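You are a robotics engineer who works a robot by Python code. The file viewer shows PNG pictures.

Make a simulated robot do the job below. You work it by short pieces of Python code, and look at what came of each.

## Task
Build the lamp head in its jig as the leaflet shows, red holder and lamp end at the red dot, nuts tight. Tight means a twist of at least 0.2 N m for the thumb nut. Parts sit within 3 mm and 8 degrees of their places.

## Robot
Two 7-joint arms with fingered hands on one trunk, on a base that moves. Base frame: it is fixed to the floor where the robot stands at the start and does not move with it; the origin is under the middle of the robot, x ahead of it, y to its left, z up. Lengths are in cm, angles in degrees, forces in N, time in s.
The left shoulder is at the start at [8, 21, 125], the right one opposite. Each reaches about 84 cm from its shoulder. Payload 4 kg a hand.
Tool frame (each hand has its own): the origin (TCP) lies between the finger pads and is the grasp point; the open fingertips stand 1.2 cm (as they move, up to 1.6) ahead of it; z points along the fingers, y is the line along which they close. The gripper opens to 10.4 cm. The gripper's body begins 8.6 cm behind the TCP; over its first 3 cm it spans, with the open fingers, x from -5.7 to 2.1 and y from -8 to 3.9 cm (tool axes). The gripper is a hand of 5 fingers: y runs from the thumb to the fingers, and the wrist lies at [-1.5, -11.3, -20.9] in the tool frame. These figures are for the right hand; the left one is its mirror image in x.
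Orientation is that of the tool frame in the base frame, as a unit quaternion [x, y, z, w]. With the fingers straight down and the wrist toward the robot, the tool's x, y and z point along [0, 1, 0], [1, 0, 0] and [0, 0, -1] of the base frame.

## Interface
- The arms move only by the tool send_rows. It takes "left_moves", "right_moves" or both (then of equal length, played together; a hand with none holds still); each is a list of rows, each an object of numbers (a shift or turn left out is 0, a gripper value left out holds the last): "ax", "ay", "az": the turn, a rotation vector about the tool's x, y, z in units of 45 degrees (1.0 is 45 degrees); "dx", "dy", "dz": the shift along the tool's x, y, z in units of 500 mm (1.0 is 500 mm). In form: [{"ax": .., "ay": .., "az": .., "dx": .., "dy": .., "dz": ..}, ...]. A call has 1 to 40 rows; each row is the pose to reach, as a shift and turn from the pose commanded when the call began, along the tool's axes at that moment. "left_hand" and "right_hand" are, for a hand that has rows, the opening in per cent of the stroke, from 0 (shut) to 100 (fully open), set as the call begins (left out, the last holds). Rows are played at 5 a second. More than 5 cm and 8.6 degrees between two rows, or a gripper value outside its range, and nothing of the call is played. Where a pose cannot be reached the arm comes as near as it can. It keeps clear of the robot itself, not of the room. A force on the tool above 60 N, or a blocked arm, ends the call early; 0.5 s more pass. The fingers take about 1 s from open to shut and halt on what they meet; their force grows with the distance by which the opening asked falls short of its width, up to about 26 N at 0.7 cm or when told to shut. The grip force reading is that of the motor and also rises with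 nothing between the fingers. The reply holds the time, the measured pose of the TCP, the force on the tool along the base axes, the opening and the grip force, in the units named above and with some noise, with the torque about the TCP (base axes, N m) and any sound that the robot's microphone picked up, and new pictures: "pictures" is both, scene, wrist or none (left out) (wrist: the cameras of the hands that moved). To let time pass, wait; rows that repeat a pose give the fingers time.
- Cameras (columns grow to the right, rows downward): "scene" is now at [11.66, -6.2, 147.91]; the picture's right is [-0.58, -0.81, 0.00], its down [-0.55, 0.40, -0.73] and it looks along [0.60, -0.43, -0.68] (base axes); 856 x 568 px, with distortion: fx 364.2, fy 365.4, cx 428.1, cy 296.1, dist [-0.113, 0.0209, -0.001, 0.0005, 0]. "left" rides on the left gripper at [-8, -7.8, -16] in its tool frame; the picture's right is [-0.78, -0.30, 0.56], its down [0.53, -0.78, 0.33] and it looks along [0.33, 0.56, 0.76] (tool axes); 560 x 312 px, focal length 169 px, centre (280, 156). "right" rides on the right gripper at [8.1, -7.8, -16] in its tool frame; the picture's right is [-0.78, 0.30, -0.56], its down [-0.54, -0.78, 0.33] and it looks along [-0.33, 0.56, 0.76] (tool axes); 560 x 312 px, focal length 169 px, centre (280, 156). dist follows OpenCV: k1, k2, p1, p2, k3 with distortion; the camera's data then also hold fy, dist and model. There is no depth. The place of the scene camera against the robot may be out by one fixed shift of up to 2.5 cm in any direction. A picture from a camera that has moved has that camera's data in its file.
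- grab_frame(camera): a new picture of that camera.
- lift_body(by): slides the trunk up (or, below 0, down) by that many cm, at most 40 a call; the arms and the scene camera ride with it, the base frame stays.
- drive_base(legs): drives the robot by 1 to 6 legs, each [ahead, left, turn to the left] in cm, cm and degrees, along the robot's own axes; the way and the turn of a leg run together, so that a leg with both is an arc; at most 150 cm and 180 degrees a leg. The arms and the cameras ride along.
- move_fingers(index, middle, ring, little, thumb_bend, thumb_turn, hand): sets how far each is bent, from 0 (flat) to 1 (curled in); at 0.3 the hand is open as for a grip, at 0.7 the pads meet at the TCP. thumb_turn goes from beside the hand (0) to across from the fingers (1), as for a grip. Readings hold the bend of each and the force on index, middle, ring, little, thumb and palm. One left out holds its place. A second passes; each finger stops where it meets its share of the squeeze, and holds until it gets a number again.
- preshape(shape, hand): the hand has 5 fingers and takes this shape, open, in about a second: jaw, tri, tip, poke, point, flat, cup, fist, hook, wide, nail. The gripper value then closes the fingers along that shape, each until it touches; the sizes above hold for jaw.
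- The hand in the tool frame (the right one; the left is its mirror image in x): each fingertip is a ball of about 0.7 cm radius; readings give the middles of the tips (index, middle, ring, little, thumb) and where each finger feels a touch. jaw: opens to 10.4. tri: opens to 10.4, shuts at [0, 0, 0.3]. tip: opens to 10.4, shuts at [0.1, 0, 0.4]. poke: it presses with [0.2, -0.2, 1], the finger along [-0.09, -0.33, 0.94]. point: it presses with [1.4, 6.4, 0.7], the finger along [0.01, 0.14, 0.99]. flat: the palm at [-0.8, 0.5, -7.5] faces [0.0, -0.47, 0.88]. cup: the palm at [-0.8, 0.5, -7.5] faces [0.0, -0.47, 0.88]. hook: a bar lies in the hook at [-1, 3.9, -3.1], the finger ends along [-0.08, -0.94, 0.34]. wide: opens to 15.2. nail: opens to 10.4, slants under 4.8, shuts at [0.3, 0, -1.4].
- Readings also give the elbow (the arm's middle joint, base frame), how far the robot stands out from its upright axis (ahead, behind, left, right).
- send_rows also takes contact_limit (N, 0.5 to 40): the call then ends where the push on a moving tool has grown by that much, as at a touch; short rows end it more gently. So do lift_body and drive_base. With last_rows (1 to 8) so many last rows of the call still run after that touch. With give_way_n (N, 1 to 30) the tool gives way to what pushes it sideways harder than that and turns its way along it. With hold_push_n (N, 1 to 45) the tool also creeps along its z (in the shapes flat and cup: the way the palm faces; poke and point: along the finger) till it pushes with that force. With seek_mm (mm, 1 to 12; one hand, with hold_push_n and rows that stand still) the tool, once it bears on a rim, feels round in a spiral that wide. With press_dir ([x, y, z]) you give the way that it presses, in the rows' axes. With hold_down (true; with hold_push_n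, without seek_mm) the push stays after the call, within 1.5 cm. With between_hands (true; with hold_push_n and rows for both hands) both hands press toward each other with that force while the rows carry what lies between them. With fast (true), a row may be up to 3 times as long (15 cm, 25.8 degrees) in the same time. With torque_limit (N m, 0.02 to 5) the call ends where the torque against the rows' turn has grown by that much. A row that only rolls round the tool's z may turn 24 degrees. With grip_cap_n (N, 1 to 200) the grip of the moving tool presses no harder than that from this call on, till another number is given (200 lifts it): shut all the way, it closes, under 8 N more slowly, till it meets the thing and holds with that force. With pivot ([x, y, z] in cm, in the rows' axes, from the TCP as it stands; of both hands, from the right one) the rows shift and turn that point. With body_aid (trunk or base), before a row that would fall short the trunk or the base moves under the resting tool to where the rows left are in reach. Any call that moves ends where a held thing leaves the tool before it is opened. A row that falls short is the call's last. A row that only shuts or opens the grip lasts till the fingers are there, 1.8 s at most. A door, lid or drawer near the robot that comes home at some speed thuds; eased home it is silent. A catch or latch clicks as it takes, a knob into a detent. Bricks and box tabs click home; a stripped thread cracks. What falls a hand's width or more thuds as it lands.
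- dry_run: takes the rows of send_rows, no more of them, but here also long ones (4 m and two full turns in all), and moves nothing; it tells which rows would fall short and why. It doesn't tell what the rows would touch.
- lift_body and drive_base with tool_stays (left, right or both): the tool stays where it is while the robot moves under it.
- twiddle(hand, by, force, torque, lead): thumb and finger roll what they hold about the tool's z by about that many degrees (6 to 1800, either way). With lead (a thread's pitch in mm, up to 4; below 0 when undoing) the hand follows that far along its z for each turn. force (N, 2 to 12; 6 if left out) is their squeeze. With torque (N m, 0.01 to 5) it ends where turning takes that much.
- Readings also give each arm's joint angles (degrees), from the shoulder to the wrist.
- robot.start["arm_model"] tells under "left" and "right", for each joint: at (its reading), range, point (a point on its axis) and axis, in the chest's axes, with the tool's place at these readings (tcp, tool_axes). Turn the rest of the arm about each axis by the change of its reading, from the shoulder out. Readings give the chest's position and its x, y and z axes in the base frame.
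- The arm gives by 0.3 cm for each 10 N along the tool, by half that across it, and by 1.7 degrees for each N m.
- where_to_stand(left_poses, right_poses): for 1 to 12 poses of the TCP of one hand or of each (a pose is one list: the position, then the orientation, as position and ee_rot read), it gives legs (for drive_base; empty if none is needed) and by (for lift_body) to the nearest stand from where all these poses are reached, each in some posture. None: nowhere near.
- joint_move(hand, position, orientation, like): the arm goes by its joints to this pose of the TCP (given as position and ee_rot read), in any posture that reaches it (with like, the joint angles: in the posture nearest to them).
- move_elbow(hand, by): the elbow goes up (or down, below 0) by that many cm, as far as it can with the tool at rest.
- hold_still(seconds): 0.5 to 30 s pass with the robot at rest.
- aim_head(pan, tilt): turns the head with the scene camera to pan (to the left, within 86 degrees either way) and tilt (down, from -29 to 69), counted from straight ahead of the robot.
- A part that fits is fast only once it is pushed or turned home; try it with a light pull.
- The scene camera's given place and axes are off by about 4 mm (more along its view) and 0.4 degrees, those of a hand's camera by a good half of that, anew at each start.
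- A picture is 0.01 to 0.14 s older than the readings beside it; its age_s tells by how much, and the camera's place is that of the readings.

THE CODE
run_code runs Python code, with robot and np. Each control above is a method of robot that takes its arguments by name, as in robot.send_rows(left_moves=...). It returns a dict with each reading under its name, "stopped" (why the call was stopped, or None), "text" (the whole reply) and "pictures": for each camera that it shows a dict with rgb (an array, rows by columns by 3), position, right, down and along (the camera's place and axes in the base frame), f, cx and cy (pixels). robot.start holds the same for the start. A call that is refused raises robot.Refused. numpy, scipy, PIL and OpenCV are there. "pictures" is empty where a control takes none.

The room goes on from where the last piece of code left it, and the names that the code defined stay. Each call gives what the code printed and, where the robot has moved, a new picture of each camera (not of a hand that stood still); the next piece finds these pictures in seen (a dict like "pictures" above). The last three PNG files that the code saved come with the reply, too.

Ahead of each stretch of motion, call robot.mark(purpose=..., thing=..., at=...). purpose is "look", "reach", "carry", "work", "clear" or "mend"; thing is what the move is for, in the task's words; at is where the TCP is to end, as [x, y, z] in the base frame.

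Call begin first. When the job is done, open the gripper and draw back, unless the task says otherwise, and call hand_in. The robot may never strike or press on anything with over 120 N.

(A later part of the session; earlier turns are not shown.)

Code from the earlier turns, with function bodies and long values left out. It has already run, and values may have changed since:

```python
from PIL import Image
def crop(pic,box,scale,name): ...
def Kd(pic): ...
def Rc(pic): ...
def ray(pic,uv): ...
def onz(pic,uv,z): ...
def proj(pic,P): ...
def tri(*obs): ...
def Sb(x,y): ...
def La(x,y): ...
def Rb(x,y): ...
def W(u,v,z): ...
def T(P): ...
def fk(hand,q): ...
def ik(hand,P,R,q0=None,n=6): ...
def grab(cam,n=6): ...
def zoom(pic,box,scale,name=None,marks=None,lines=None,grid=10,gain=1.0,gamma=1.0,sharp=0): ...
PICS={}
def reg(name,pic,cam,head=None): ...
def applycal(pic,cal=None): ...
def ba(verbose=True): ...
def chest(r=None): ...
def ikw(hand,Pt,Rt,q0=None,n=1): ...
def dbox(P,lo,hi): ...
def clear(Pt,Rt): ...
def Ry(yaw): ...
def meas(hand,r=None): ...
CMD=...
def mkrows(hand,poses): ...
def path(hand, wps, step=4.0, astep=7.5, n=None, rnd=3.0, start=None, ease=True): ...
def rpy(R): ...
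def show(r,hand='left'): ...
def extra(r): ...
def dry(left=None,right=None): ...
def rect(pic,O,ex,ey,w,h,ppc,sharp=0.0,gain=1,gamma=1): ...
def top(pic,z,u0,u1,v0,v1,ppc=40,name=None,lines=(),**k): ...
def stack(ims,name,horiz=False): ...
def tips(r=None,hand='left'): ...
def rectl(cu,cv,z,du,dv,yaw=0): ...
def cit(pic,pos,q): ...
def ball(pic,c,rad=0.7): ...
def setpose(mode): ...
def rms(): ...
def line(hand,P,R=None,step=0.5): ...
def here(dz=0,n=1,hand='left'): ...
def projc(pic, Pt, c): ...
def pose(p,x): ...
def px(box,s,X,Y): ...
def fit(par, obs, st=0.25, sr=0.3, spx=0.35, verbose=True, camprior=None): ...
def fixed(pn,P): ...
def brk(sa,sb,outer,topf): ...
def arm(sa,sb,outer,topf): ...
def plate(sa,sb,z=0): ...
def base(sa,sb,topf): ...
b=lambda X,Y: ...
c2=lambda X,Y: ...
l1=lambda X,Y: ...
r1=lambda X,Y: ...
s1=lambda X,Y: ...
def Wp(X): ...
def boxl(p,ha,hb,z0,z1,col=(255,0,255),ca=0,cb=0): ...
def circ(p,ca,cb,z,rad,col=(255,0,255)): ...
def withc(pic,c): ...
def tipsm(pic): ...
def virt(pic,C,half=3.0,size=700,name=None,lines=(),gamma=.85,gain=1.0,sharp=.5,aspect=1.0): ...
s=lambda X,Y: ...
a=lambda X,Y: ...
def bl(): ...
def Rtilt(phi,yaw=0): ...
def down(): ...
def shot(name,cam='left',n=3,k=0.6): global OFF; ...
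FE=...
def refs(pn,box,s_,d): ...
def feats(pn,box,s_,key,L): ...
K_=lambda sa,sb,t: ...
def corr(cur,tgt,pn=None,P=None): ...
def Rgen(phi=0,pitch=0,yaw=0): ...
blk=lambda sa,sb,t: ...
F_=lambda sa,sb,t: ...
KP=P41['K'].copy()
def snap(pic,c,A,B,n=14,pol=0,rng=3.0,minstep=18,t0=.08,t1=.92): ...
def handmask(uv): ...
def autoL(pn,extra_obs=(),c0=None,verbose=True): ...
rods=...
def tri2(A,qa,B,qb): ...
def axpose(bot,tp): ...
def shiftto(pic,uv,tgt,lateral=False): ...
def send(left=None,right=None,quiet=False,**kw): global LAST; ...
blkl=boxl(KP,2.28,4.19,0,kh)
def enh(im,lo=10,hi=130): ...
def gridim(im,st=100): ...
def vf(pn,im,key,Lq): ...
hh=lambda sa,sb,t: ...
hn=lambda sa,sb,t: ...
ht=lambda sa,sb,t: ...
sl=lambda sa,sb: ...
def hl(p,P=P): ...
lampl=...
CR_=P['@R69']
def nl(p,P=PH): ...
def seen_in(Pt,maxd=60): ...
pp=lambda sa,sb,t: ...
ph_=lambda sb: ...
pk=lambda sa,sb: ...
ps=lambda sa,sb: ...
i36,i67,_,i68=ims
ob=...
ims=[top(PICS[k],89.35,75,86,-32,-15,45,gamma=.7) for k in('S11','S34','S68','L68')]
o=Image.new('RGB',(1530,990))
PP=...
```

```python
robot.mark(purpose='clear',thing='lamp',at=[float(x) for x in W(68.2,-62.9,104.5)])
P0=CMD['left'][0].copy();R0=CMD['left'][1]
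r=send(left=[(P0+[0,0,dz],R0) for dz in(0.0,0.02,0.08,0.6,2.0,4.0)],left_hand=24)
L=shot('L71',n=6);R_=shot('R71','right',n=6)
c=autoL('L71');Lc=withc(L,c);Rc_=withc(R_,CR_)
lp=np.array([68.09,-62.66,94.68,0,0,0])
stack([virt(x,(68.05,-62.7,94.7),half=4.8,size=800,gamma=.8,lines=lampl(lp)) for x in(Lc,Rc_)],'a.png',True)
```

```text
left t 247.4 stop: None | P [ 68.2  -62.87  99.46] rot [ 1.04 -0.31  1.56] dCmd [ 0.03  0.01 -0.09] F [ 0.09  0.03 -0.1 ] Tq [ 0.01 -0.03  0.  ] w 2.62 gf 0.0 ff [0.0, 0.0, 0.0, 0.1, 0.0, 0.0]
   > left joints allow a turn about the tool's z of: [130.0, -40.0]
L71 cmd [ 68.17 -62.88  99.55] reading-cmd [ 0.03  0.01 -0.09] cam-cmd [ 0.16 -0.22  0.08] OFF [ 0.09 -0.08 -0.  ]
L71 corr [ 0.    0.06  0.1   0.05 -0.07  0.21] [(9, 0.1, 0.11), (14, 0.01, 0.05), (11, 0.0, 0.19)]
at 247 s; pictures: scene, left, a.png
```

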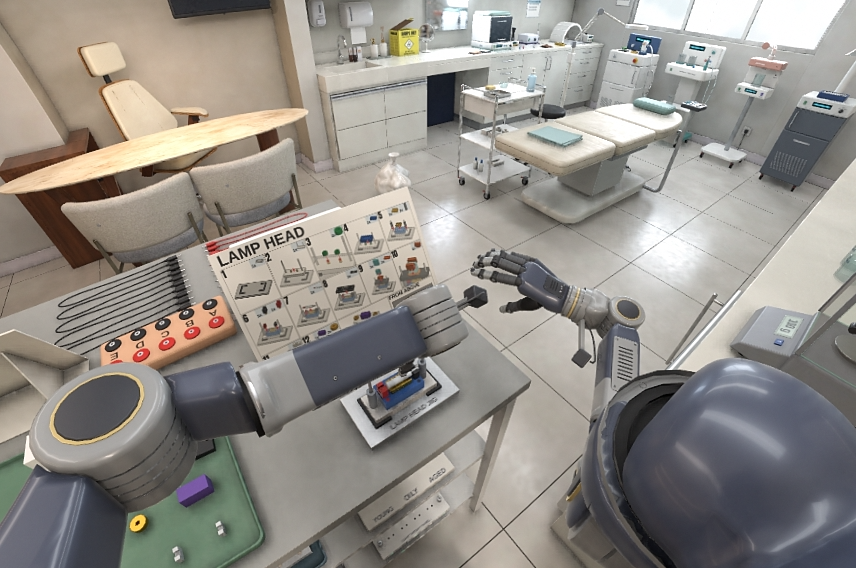

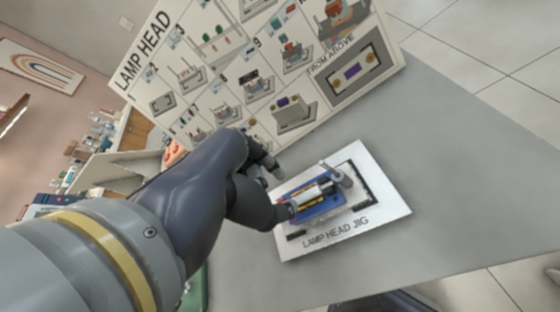

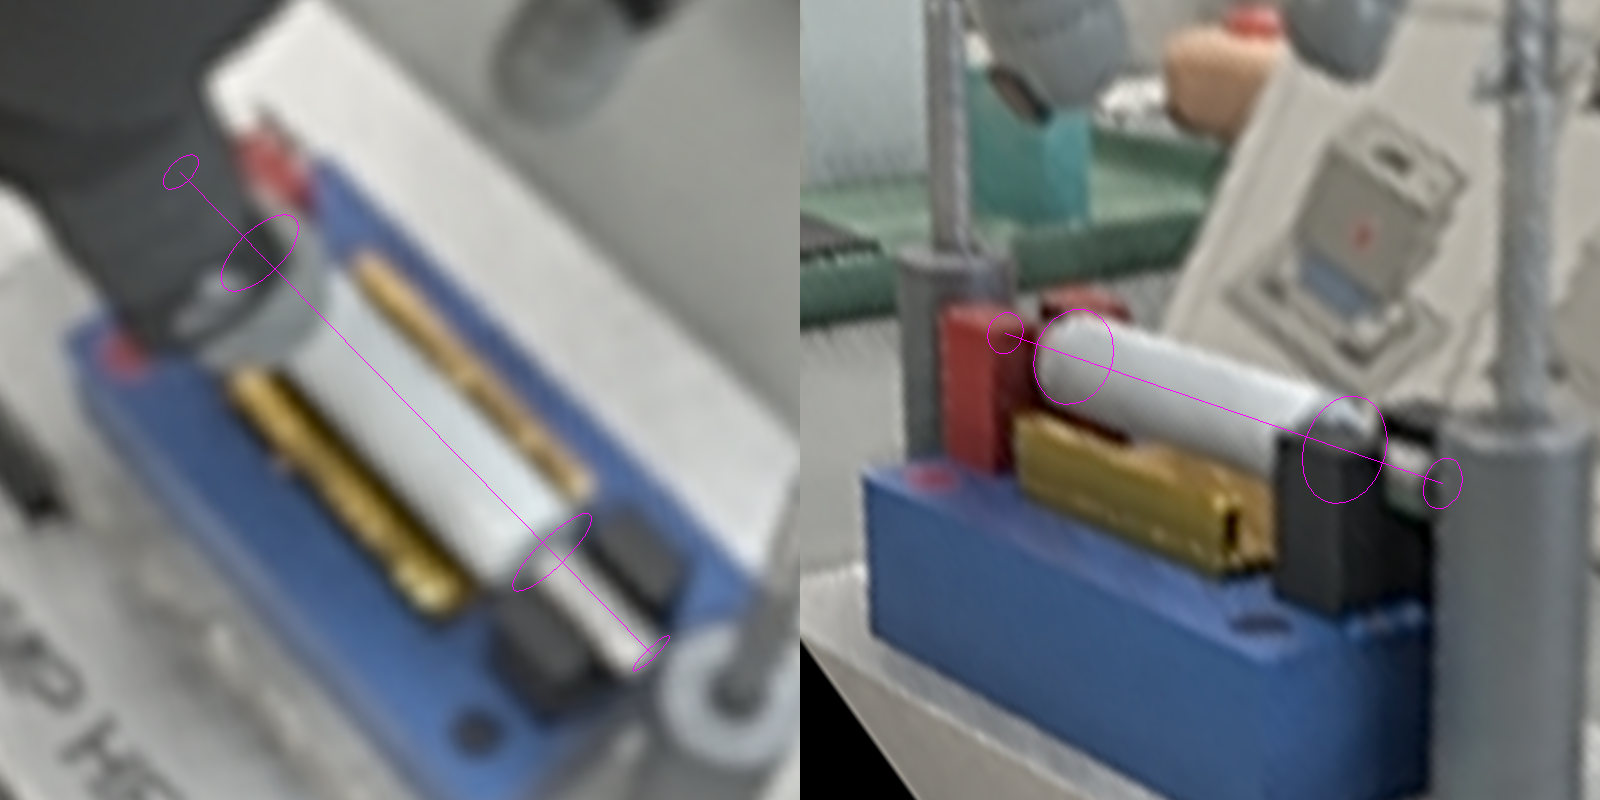

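```python
robot.mark(purpose='reach',thing='black plate',at=[float(x) for x in W(80.55,-23.7,89.7)])
Rp=Ry(-4.7)
rows=path('left',[((68.2,-62.9,104.5),None),((70,-42,103.5),None),((80.3,-25,97),Rp),((80.5,-23.7,95.5),None)],step=4.5,rnd=2.5)
d=robot.dry_run(left_moves=mkrows('left',rows))['text'];print(len(rows),d[:30])
if d.startswith('every'):
    r=send(left=rows)
    if not r['stopped']:
        LAST=robot.preshape(shape='tri',hand='left');show(LAST)
        r=send(left=line('left',(80.5,-23.7,92.2),step=0.9),left_hand=62)
        L=shot('L72',n=6)
        def pll(p,P=PP): return boxl(p,P['pa'],P['pb'],0,P['ph'])+[circ(p,0,sb*5.5,P['ph'],.32) for sb in(-1,1)]+boxl(p,P['ka'],P['kb'],P['ph'],P['ph'])
        A=gridim(virt(L,(80.5,-23.5,90),half=6,size=900,gamma=.7,lines=pll(PP['PL'])+[(ball(L,W(*t)),(0,255,255)) for t in tipsm(L)[[0,1,4]]]));A.save('a.png');print(tipsm(L))
```

```text
13 every row is in reach
left fin
left t 251.0 stop: None | P [ 80.6  -23.71  95.53] rot [ 0.19 -0.13 -4.64] dCmd [ 0.1  -0.01  0.03] F [-0.83  0.23  0.6 ] Tq [ 0.04 -0.02  0.  ] w 2.62 gf 0.0 ff [0.0, 0.0, 0.1, 0.0, 0.0, 0.0]
   > left joints allow a turn about the tool's z of: [130.0, -140.0]
left t 251.9 stop: None | P [ 80.65 -23.76  95.52] rot [ 0.19 -0.13 -4.64] dCmd [ 0.15 -0.06  0.02] F [-0.63 -0.01 -0.8 ] Tq [ 0.02 -0.02  0.03] w 9.73 gf 0.0 ff [0.1, 0.1, 0.0, 0.0, 0.0, 0.1]
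left t 253.2 stop: None | P [ 80.67 -23.67  92.11] rot [ 0.19 -0.13 -4.54] dCmd [ 0.17  0.03 -0.09] F [ 0.34  0.23 -0.6 ] Tq [0.03 0.02 0.03] w 6.52 gf 3.8 ff [0.0, 0.1, 0.0, 0.0, 0.0, 0.1]
   > left joints allow a turn about the tool's z of: [20.0, -140.0]
L72 cmd [ 80.5 -23.7  92.2] reading-cmd [ 0.17  0.03 -0.09] cam-cmd [ 0.05 -0.04  0.13] OFF [ 0.1  -0.04  0.01]
[[ 84.58 -24.95  91.84]
 [ 84.65 -23.16  91.85]
 [ 80.08 -21.21  97.77]
 [ 80.06 -20.16  98.43]
 [ 76.83 -23.42  91.86]]
at 253 s; pictures: scene, left, a.png
```

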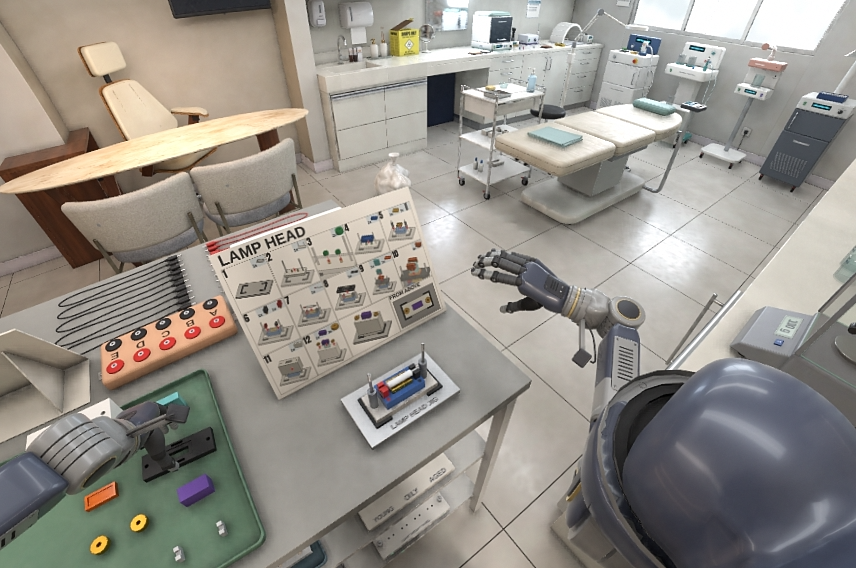

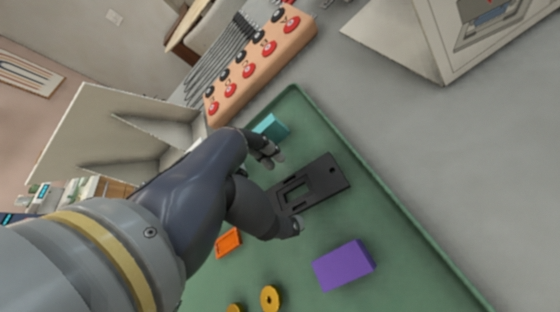

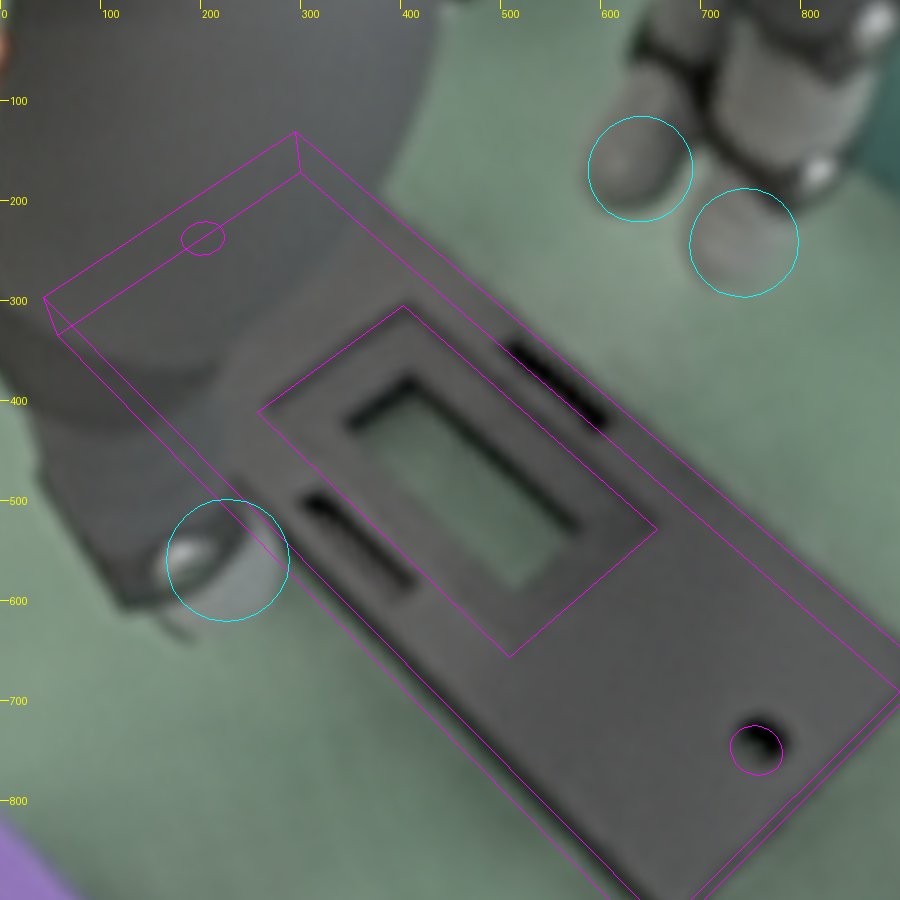

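```python
r=send(left=line('left',(80.5,-23.55,90.4),step=0.9)+[(np.array([80.5,-23.55,z_]),Rp) for z_ in(90.05,89.8,89.6,89.45)],contact_limit=2.5)
print(CMD['left'][0],tips())
r=send(left=here(0.02,4),left_hand=0,grip_cap_n=14)
print(tips())
L=shot('L73',n=4);A=gridim(virt(L,(80.5,-24.5,89.5),half=6,size=900,gamma=.7,lines=pll(PP['PL'])));A.save('a.png')
```

```text
left t 255.0 stop: None | P [ 80.69 -23.44  89.62] rot [ 0.12 -0.23 -4.7 ] dCmd [0.19 0.11 0.17] F [-0.31 -0.32  2.3 ] Tq [ 0.01 -0.07 -0.02] w 6.42 gf 0.0 ff [0.0, 1.7, 0.0, 0.0, 0.0, 0.0]
   > left_touch: [-, [1.08, 3.79, 1.19], -, -, -]
   > left joints allow a turn about the tool's z of: [20.0, -130.0]
[ 80.5  -23.55  89.45] [[ 84.6  -24.63  89.22]
 [ 84.7  -22.94  89.2 ]
 [ 80.17 -20.89  95.13]
 [ 80.09 -19.87  95.77]
 [ 76.72 -23.1   89.28]]
left t 256.5 stop: None | P [ 80.45 -23.54  89.52] rot [ 0.09 -0.07 -4.64] dCmd [-0.05  0.01  0.05] F [-0.38  0.18  3.1 ] Tq [-0.03 -0.   -0.01] w 4.39 gf 13.4 ff [8.1, 5.0, 0.0, 0.0, 13.0, 0.1]
   > left_mean force: [0.14, -0.39, 2.7]
   > left_touch: [[-1.06, 2.51, 0.59], [0.87, 2.44, 0.23], -, -, [0.07, -2.64, 0.44]]
   > right_mean force: [-0.15, 0.18, 0.03]
   > left joints allow a turn about the tool's z of: [20.0, -130.0]
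[[ 83.18 -24.65  89.07]
 [ 83.46 -22.83  89.3 ]
 [ 79.95 -20.96  95.36]
 [ 79.93 -19.88  95.94]
 [ 77.53 -23.32  89.24]]
L73 cmd [ 80.5  -23.55  89.47] reading-cmd [-0.05  0.01  0.05] cam-cmd [-0.   -0.05  0.07] OFF [ 0.03 -0.02  0.04]
at 256 s; pictures: scene, left, a.png
```

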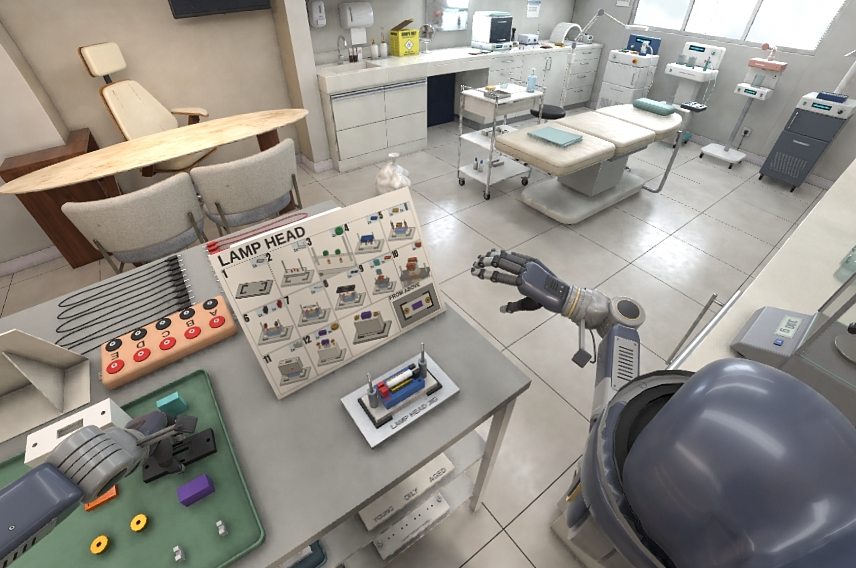

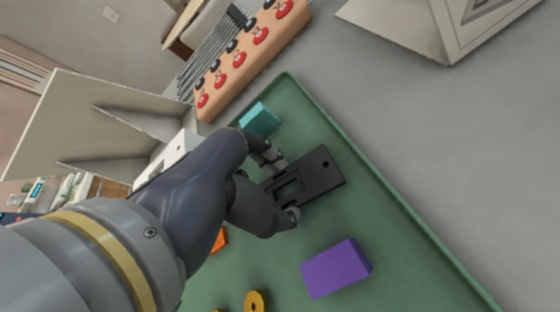

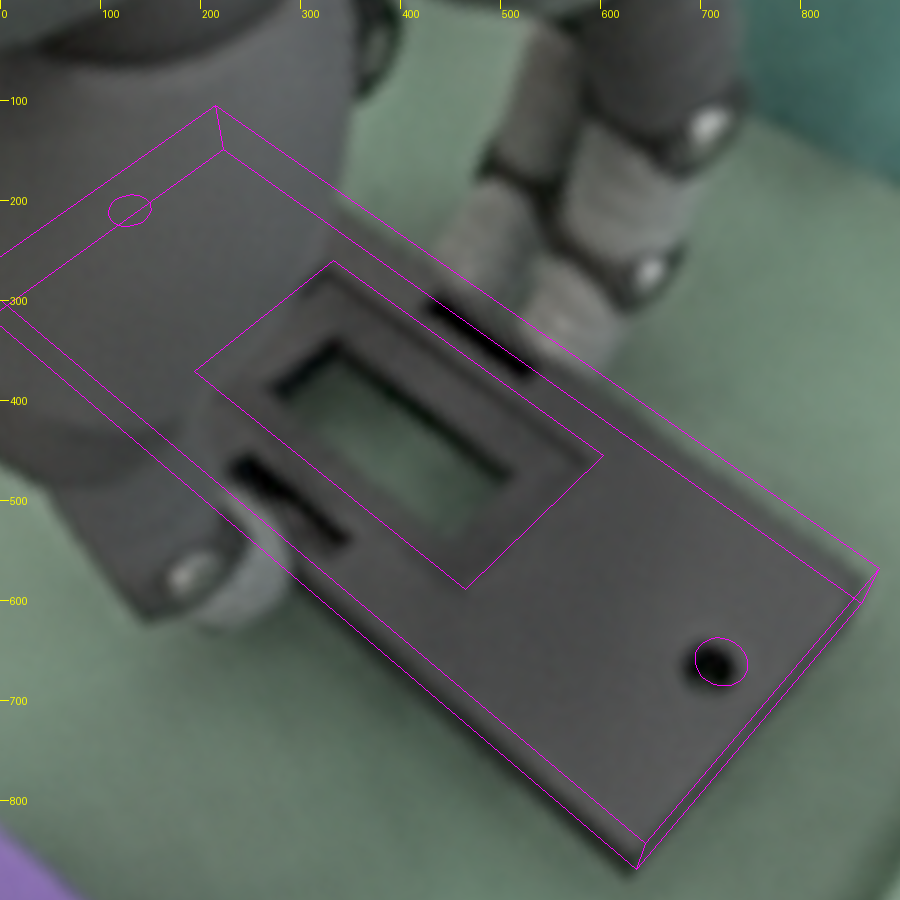

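```python
robot.mark(purpose='carry',thing='black plate',at=[float(x) for x in W(68.1,-62.8,96.6)])
r=send(left=line('left',CMD['left'][0]+[0,0,2.1],step=0.7))
L=shot('L74',n=4);pl=PP['PL']+[-0.12,0,2.05,0,0,0]
A=gridim(virt(L,(80.5,-24.5,91.5),half=6,size=900,gamma=.7,lines=pll(pl)));A.save('a.png')
```

```text
left t 257.6 stop: None | P [ 80.65 -23.46  91.54] rot [ 0.19 -0.13 -4.64] dCmd [ 0.15  0.09 -0.03] F [-0.36  0.4  -1.7 ] Tq [ 0.    0.   -0.01] w 4.17 gf 13.8 ff [7.1, 5.8, 0.0, 0.1, 12.8, 0.0]
   > left_touch: [[-0.83, 2.31, 0.44], [0.92, 2.34, 0.4], -, -, [-0.02, -2.53, 0.26]]
   > left joints allow a turn about the tool's z of: [20.0, -140.0]
L74 cmd [ 80.5  -23.55  91.57] reading-cmd [ 0.15  0.09 -0.03] cam-cmd [0.09 0.06 0.01] OFF [0.08 0.04 0.01]
at 258 s; pictures: scene, left, a.png
```

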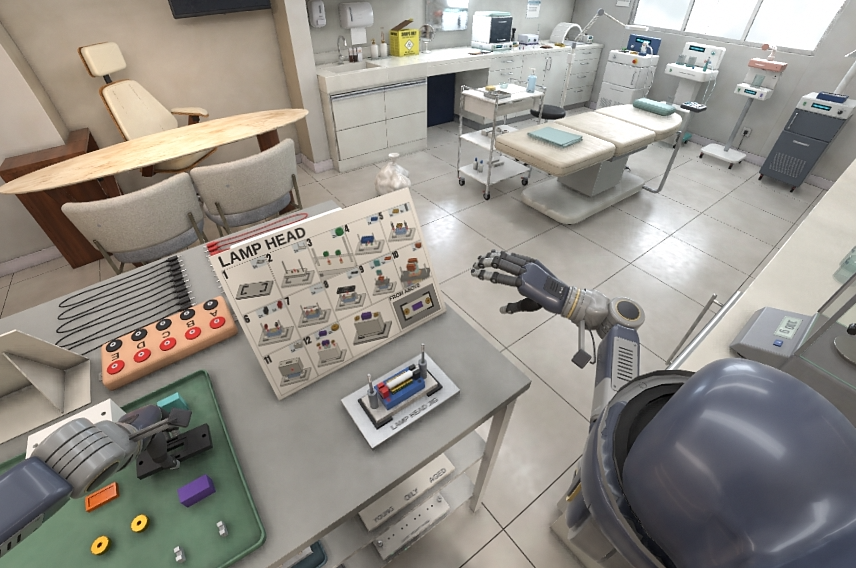

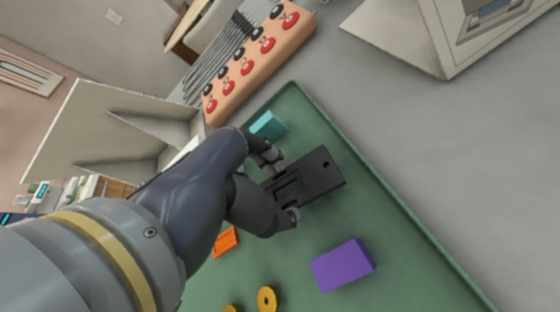

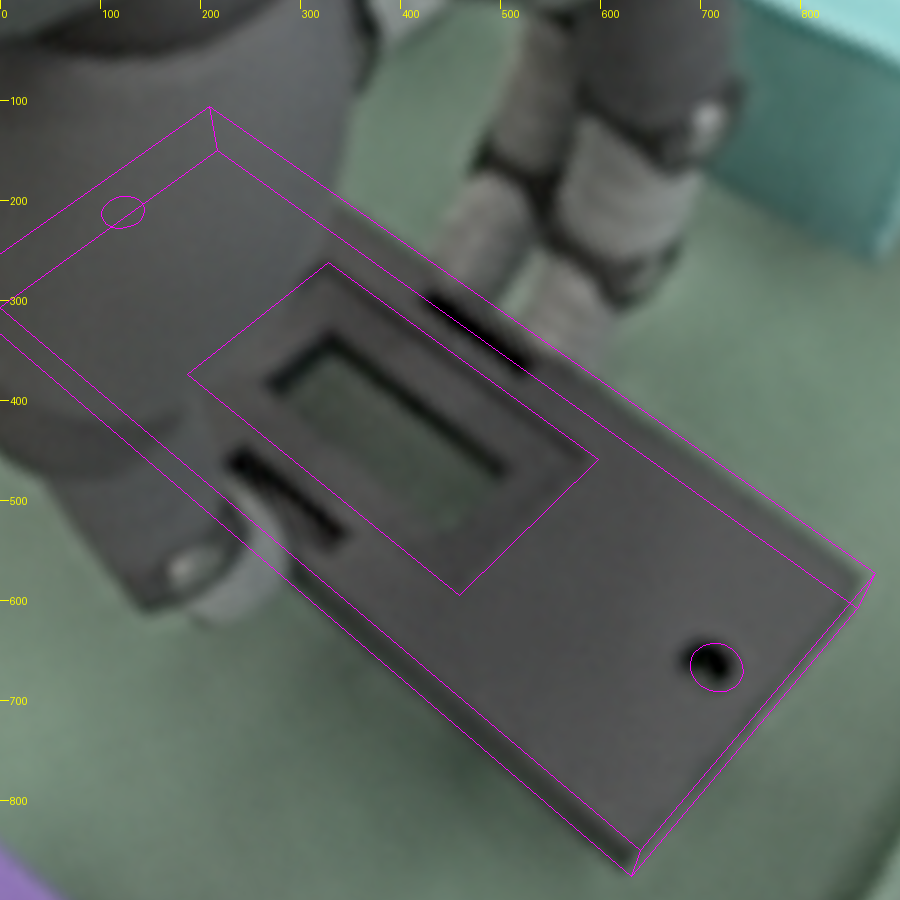

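```python
rows=path('left',[((79,-25,98),None),((70,-42,104.3),Ry(0)),((68.05,-60,104),None),((68.03,-62.86,102.6),None)],step=4.2,rnd=2.5)
d=robot.dry_run(left_moves=mkrows('left',rows))['text'];print(len(rows),d[:30])
if d.startswith('every'):
    r=send(left=rows)
    L=shot('L75',n=8);R_=shot('R75','right',n=8)
    c=autoL('L75');Lc=withc(L,c);Rc_=withc(R_,CR_)
    pl=np.array([68,-62.71,101.7,0,0,0])
    A=gridim(virt(Lc,(68,-64,102),half=6,size=900,gamma=.7,lines=pll(pl)+rods));B=gridim(virt(Rc_,(68,-62.7,100),half=4.5,aspect=1.5,size=900,gamma=.7,lines=pll(pl)+rods))
    A.save('a.png');B.save('b.png')
```

```text
13 every row is in reach
left fin
left t 260.7 stop: None | P [ 68.17 -63.07 102.53] rot [ 0.31 -0.36  0.32] dCmd [ 0.14 -0.21 -0.07] F [-0.2   0.56 -1.2 ] Tq [-0.01  0.01 -0.03] w 4.17 gf 14.3 ff [6.8, 5.7, 0.1, 0.0, 12.6, 0.0]
   > left_touch: [[-0.92, 2.27, 0.39], [0.92, 2.3, 0.41], -, -, [0.01, -2.35, 0.29]]
   > left joints allow a turn about the tool's z of: [130.0, -50.0]
L75 cmd [ 68.03 -62.86 102.6 ] reading-cmd [ 0.14 -0.21 -0.07] cam-cmd [ 0.12 -0.11 -0.08] OFF [ 0.11 -0.08 -0.04]
L75 corr [-0.06  0.07  0.09  0.05 -0.04  0.08] [(6, 0.05, 0.19), (14, -0.01, 0.02), (12, 0.01, 0.09)]
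at 261 s; pictures: scene, left, a.png, b.png
```

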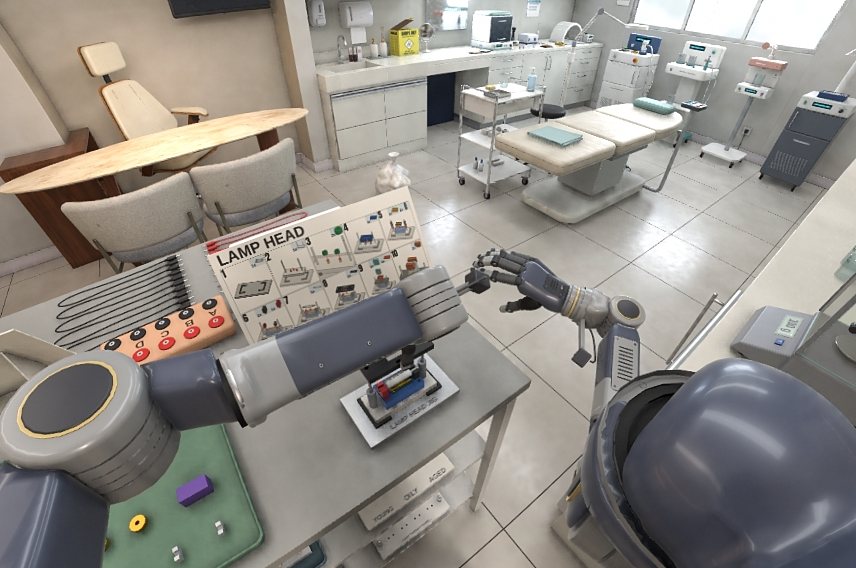

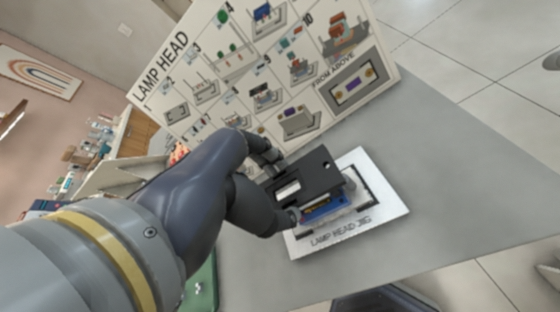

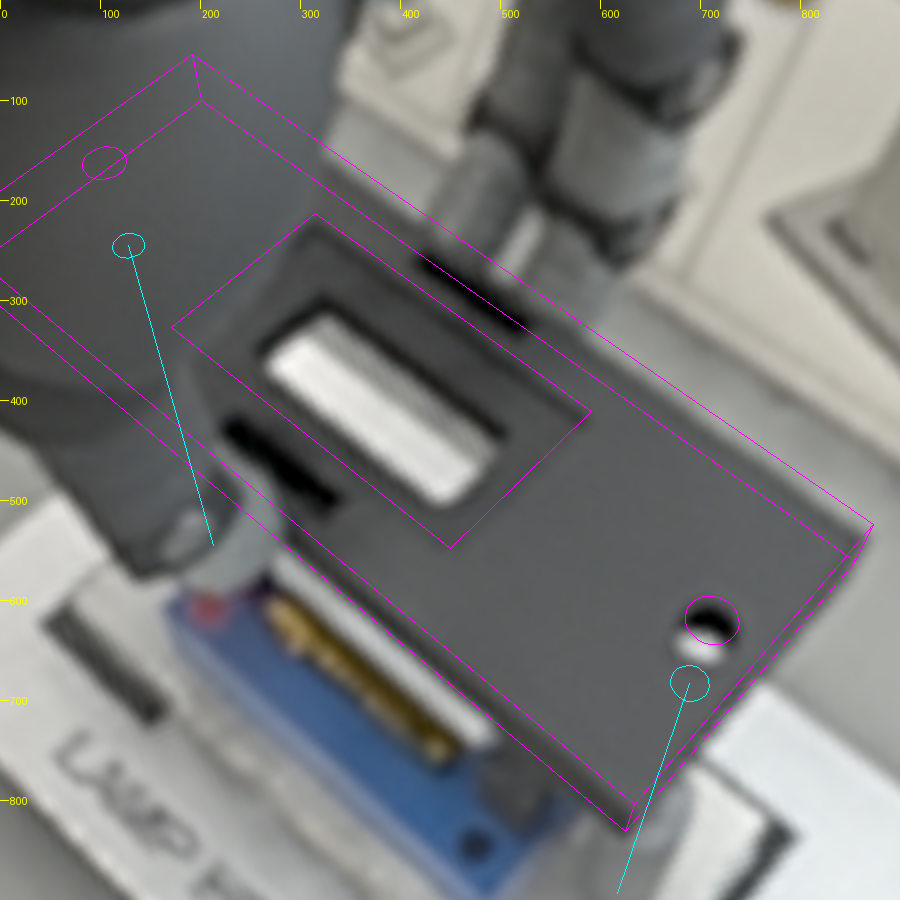

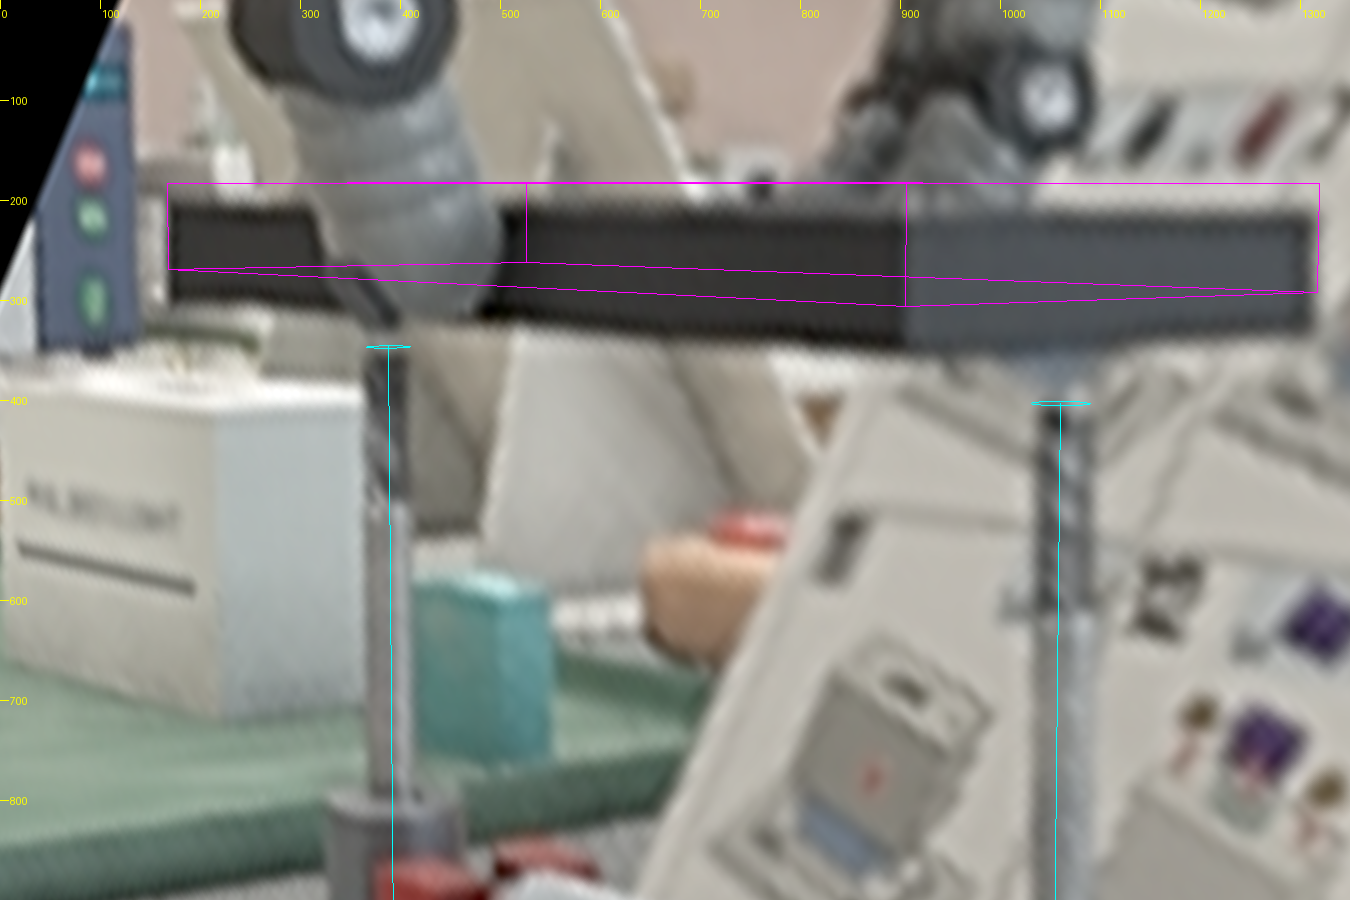

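```python
A=gridim(virt(Lc,(68,-65,102),half=5,size=1000,gamma=.7));A.save('a.png')
Bq=gridim(virt(Rc_,(68,-62.7,96),half=7.5,size=1000,gamma=.7,lines=blkl+rods));Bq.save('b.png')
```

```text
at 261 s; pictures: a.png, b.png
```

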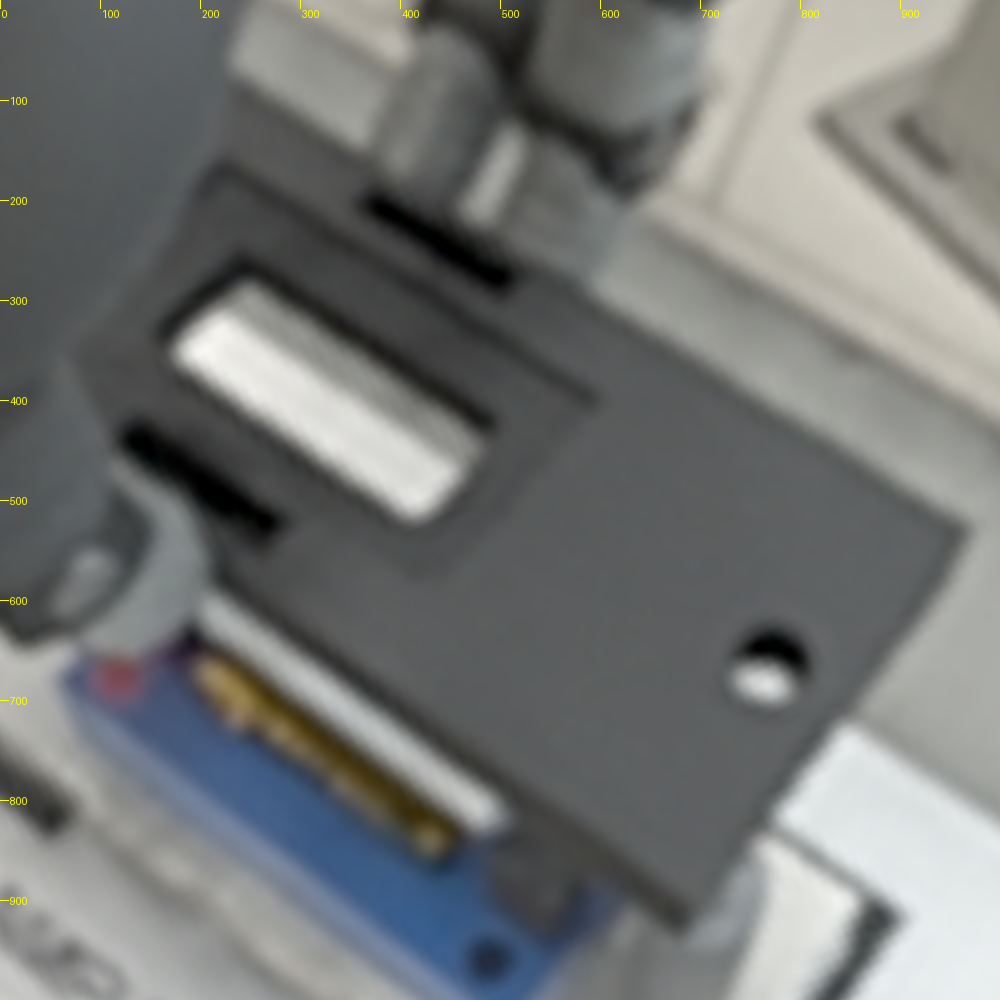

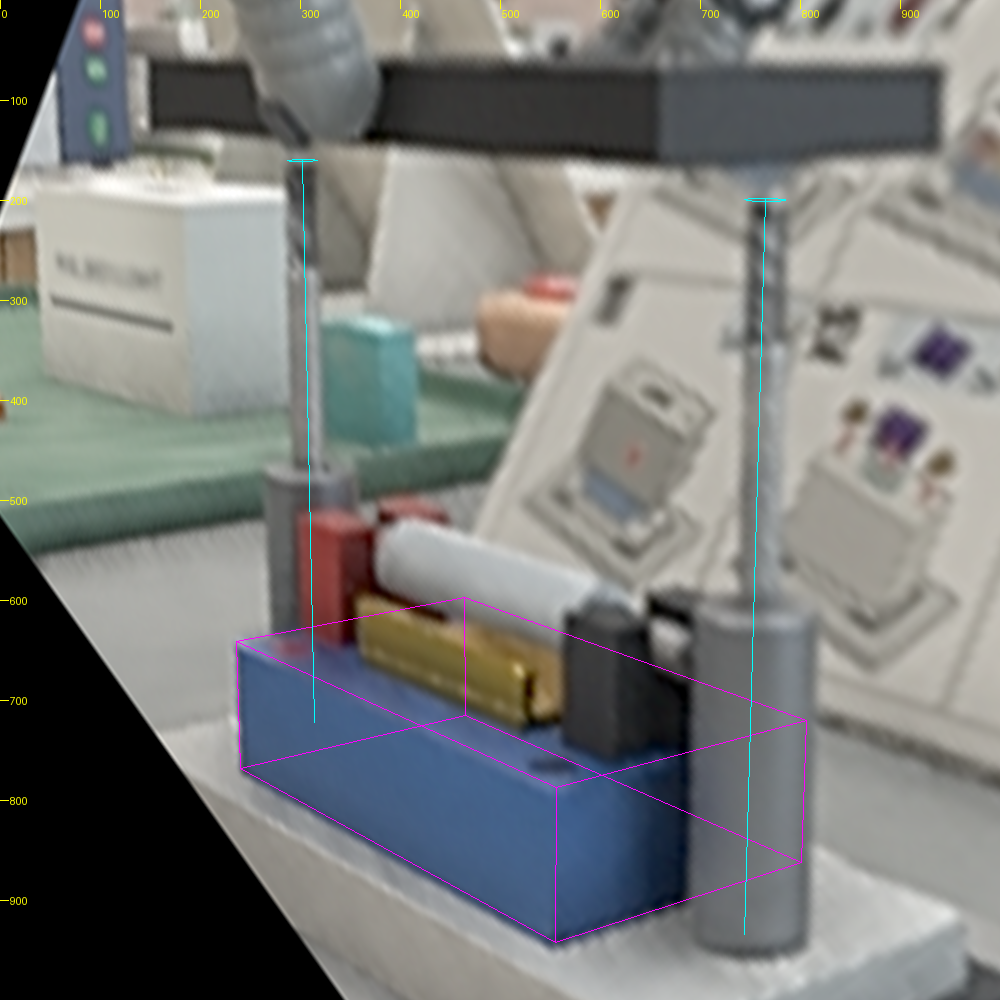

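```python
oL=vf('L75',A,'PL',[(pp(1,-1,1),(975,525)),(pp(-1,-1,1),(695,912)),(pp(-1,-1,0),(680,940)),(ph_(-1),(769,666)),(pk(1,1),(222,160)),(pk(1,-1),(603,400)),(pk(-1,-1),(422,582)),(ps(1,1),(365,200)),(ps(1,-1),(515,283)),(ps(-1,1),(120,432)),(ps(-1,-1),(280,528)),((pp(1,1,1),pp(1,-1,1)),[(235,78),(600,300)]),((pp(-1,1,0),pp(-1,-1,0)),[(215,592),(490,800)])])
oR=vf('R75',B,'PL',[(pp(-1,1,1),(168,203)),(pp(-1,1,0),(168,298)),(pp(-1,-1,1),(905,213)),(pp(-1,-1,0),(905,350)),(pp(1,-1,1),(1315,212)),(pp(1,-1,0),(1315,333))])
oF=[('R75',(lambda P:(FE['rR0'],FE['rR1'])),np.array([B.back(1062,430),B.back(1060,800)])),('R75',(lambda P:(FE['rL0'],FE['rL1'])),np.array([B.back(386,380),B.back(390,750)]))]+vf('R75',Bq,KP,[(blk(-1,-1,0),(556,942)),(blk(-1,1,1),(235,640))])
PF={k:(PP[k],.03) for k in('pa','pb','ph','hb5','ka','kb','ca','cb')}
P=fit({**PF,'PL':([68,-62.71,101.5,0,0,0],[.5,.5,.5,5,5,5])},oL+oR+oF,camprior={'L75':(c,np.array([.04]*3+[.05]*3)),'R75':(CR_,np.array([.1]*3+[.05]*3))})
print(pose(P['PL'],[0,5.5,0]),pose(P['PL'],[0,-5.5,0]))
```

```text
pa 2.37 +- 0.01
pb 6.25 +- 0.02
ph 1.01 +- 0.02
hb5 5.5 +- 0.03
ka 1.37 +- 0.02
kb 2.52 +- 0.02
ca 1.85 +- 0.02
cb 1.01 +- 0.02
PL [ 67.99 -62.69 101.39   0.12   0.    -0.29] +- [0.04 0.05 0.04 0.18 0.43 0.16]
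@L75 [-0.07  0.08  0.06  0.05 -0.03  0.09] +- [0.03 0.03 0.04 0.05 0.05 0.05]
@R75 [ 0.06  0.08 -0.25 -0.24 -0.37 -0.11] +- [0.05 0.05 0.04 0.05 0.05 0.05]
res [('L75', 0.2), ('L75', 0.7), ('L75', 0.0), ('L75', 0.4), ('L75', 0.3), ('L75', 0.2), ('L75', 0.6), ('L75', 0.2), ('L75', 0.7), ('L75', 0.3), ('L75', 0.7), ('L75', 0.3), ('L75', 0.3), ('R75', 0.1), ('R75', 0.2), ('R75', 0.2), ('R75', 0.2), ('R75', 0.1), ('R75', 0.2), ('R75', 0.3), ('R75', 0.2), ('R75', 0.1), ('R75', 0.2)]
[ 68.02 -57.19 101.4 ] [ 67.96 -68.19 101.37]
at 261 s; pictures: none, as the robot has not moved
```

```python
PP2=P;CR_=P['@R75']
P0=CMD['left'][0]+[0.02,-0.02,0];R0=Ry(0.2)
rows=[(P0+[0,0,-dz],R0) for dz in(0.3,0.65,1.0,1.5,2.2,3.0,3.8,4.6,5.2,5.55,5.8,6.05)]
r=send(left=rows,contact_limit=3.5)
print('descended',P0[2]-CMD['left'][0][2])
L=shot('L76',n=6);R_=shot('R76','right',n=6)
c=autoL('L76');Lc=withc(L,c);Rc_=withc(R_,CR_)
PLT=np.array([68,-62.71,95.57,0,0,0])
stack([virt(x,(68,-62.7,96),half=7,size=800,gamma=.7,lines=pll(PLT,PP2)+rods) for x in(Lc,Rc_)],'a.png',True)
```

```text
left t 264.3 stop: stopped in row 12 (left hand): the force on the tool changed by as much as was asked; the commanded pose now lies on the row's line, as far along as the tool got | P [ 68.3  -62.9   96.95] rot [ 0.22 -0.29  0.32] dCmd [ 0.25 -0.02 -0.04] F [-0.48 -1.02  1.3 ] Tq [-0.    0.01  0.  ] w 4.17 gf 13.7 ff [7.2, 5.9, 0.0, 0.1, 13.1, 0.0]
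   > left_touch: [[-0.91, 2.33, 0.43], [0.92, 2.3, 0.37], -, -, [-0.05, -2.45, 0.27]]
   > left joints allow a turn about the tool's z of: [130.0, -50.0]
   > stopped in row 12 (left hand): the force on the tool changed by as much as was asked; the commanded pose now lies on the row's line, as far along as the tool got
descended 5.607774308218069
L76 cmd [ 68.05 -62.88  96.99] reading-cmd [ 0.25 -0.02 -0.04] cam-cmd [ 0.1  -0.06 -0.19] OFF [ 0.15 -0.06 -0.09]
L76 corr [-0.04  0.06  0.14  0.07 -0.07  0.22] [(4, 0.04, 0.05), (14, -0.01, 0.01), (11, -0.08, 0.18)]
at 264 s; pictures: scene, left, a.png
```

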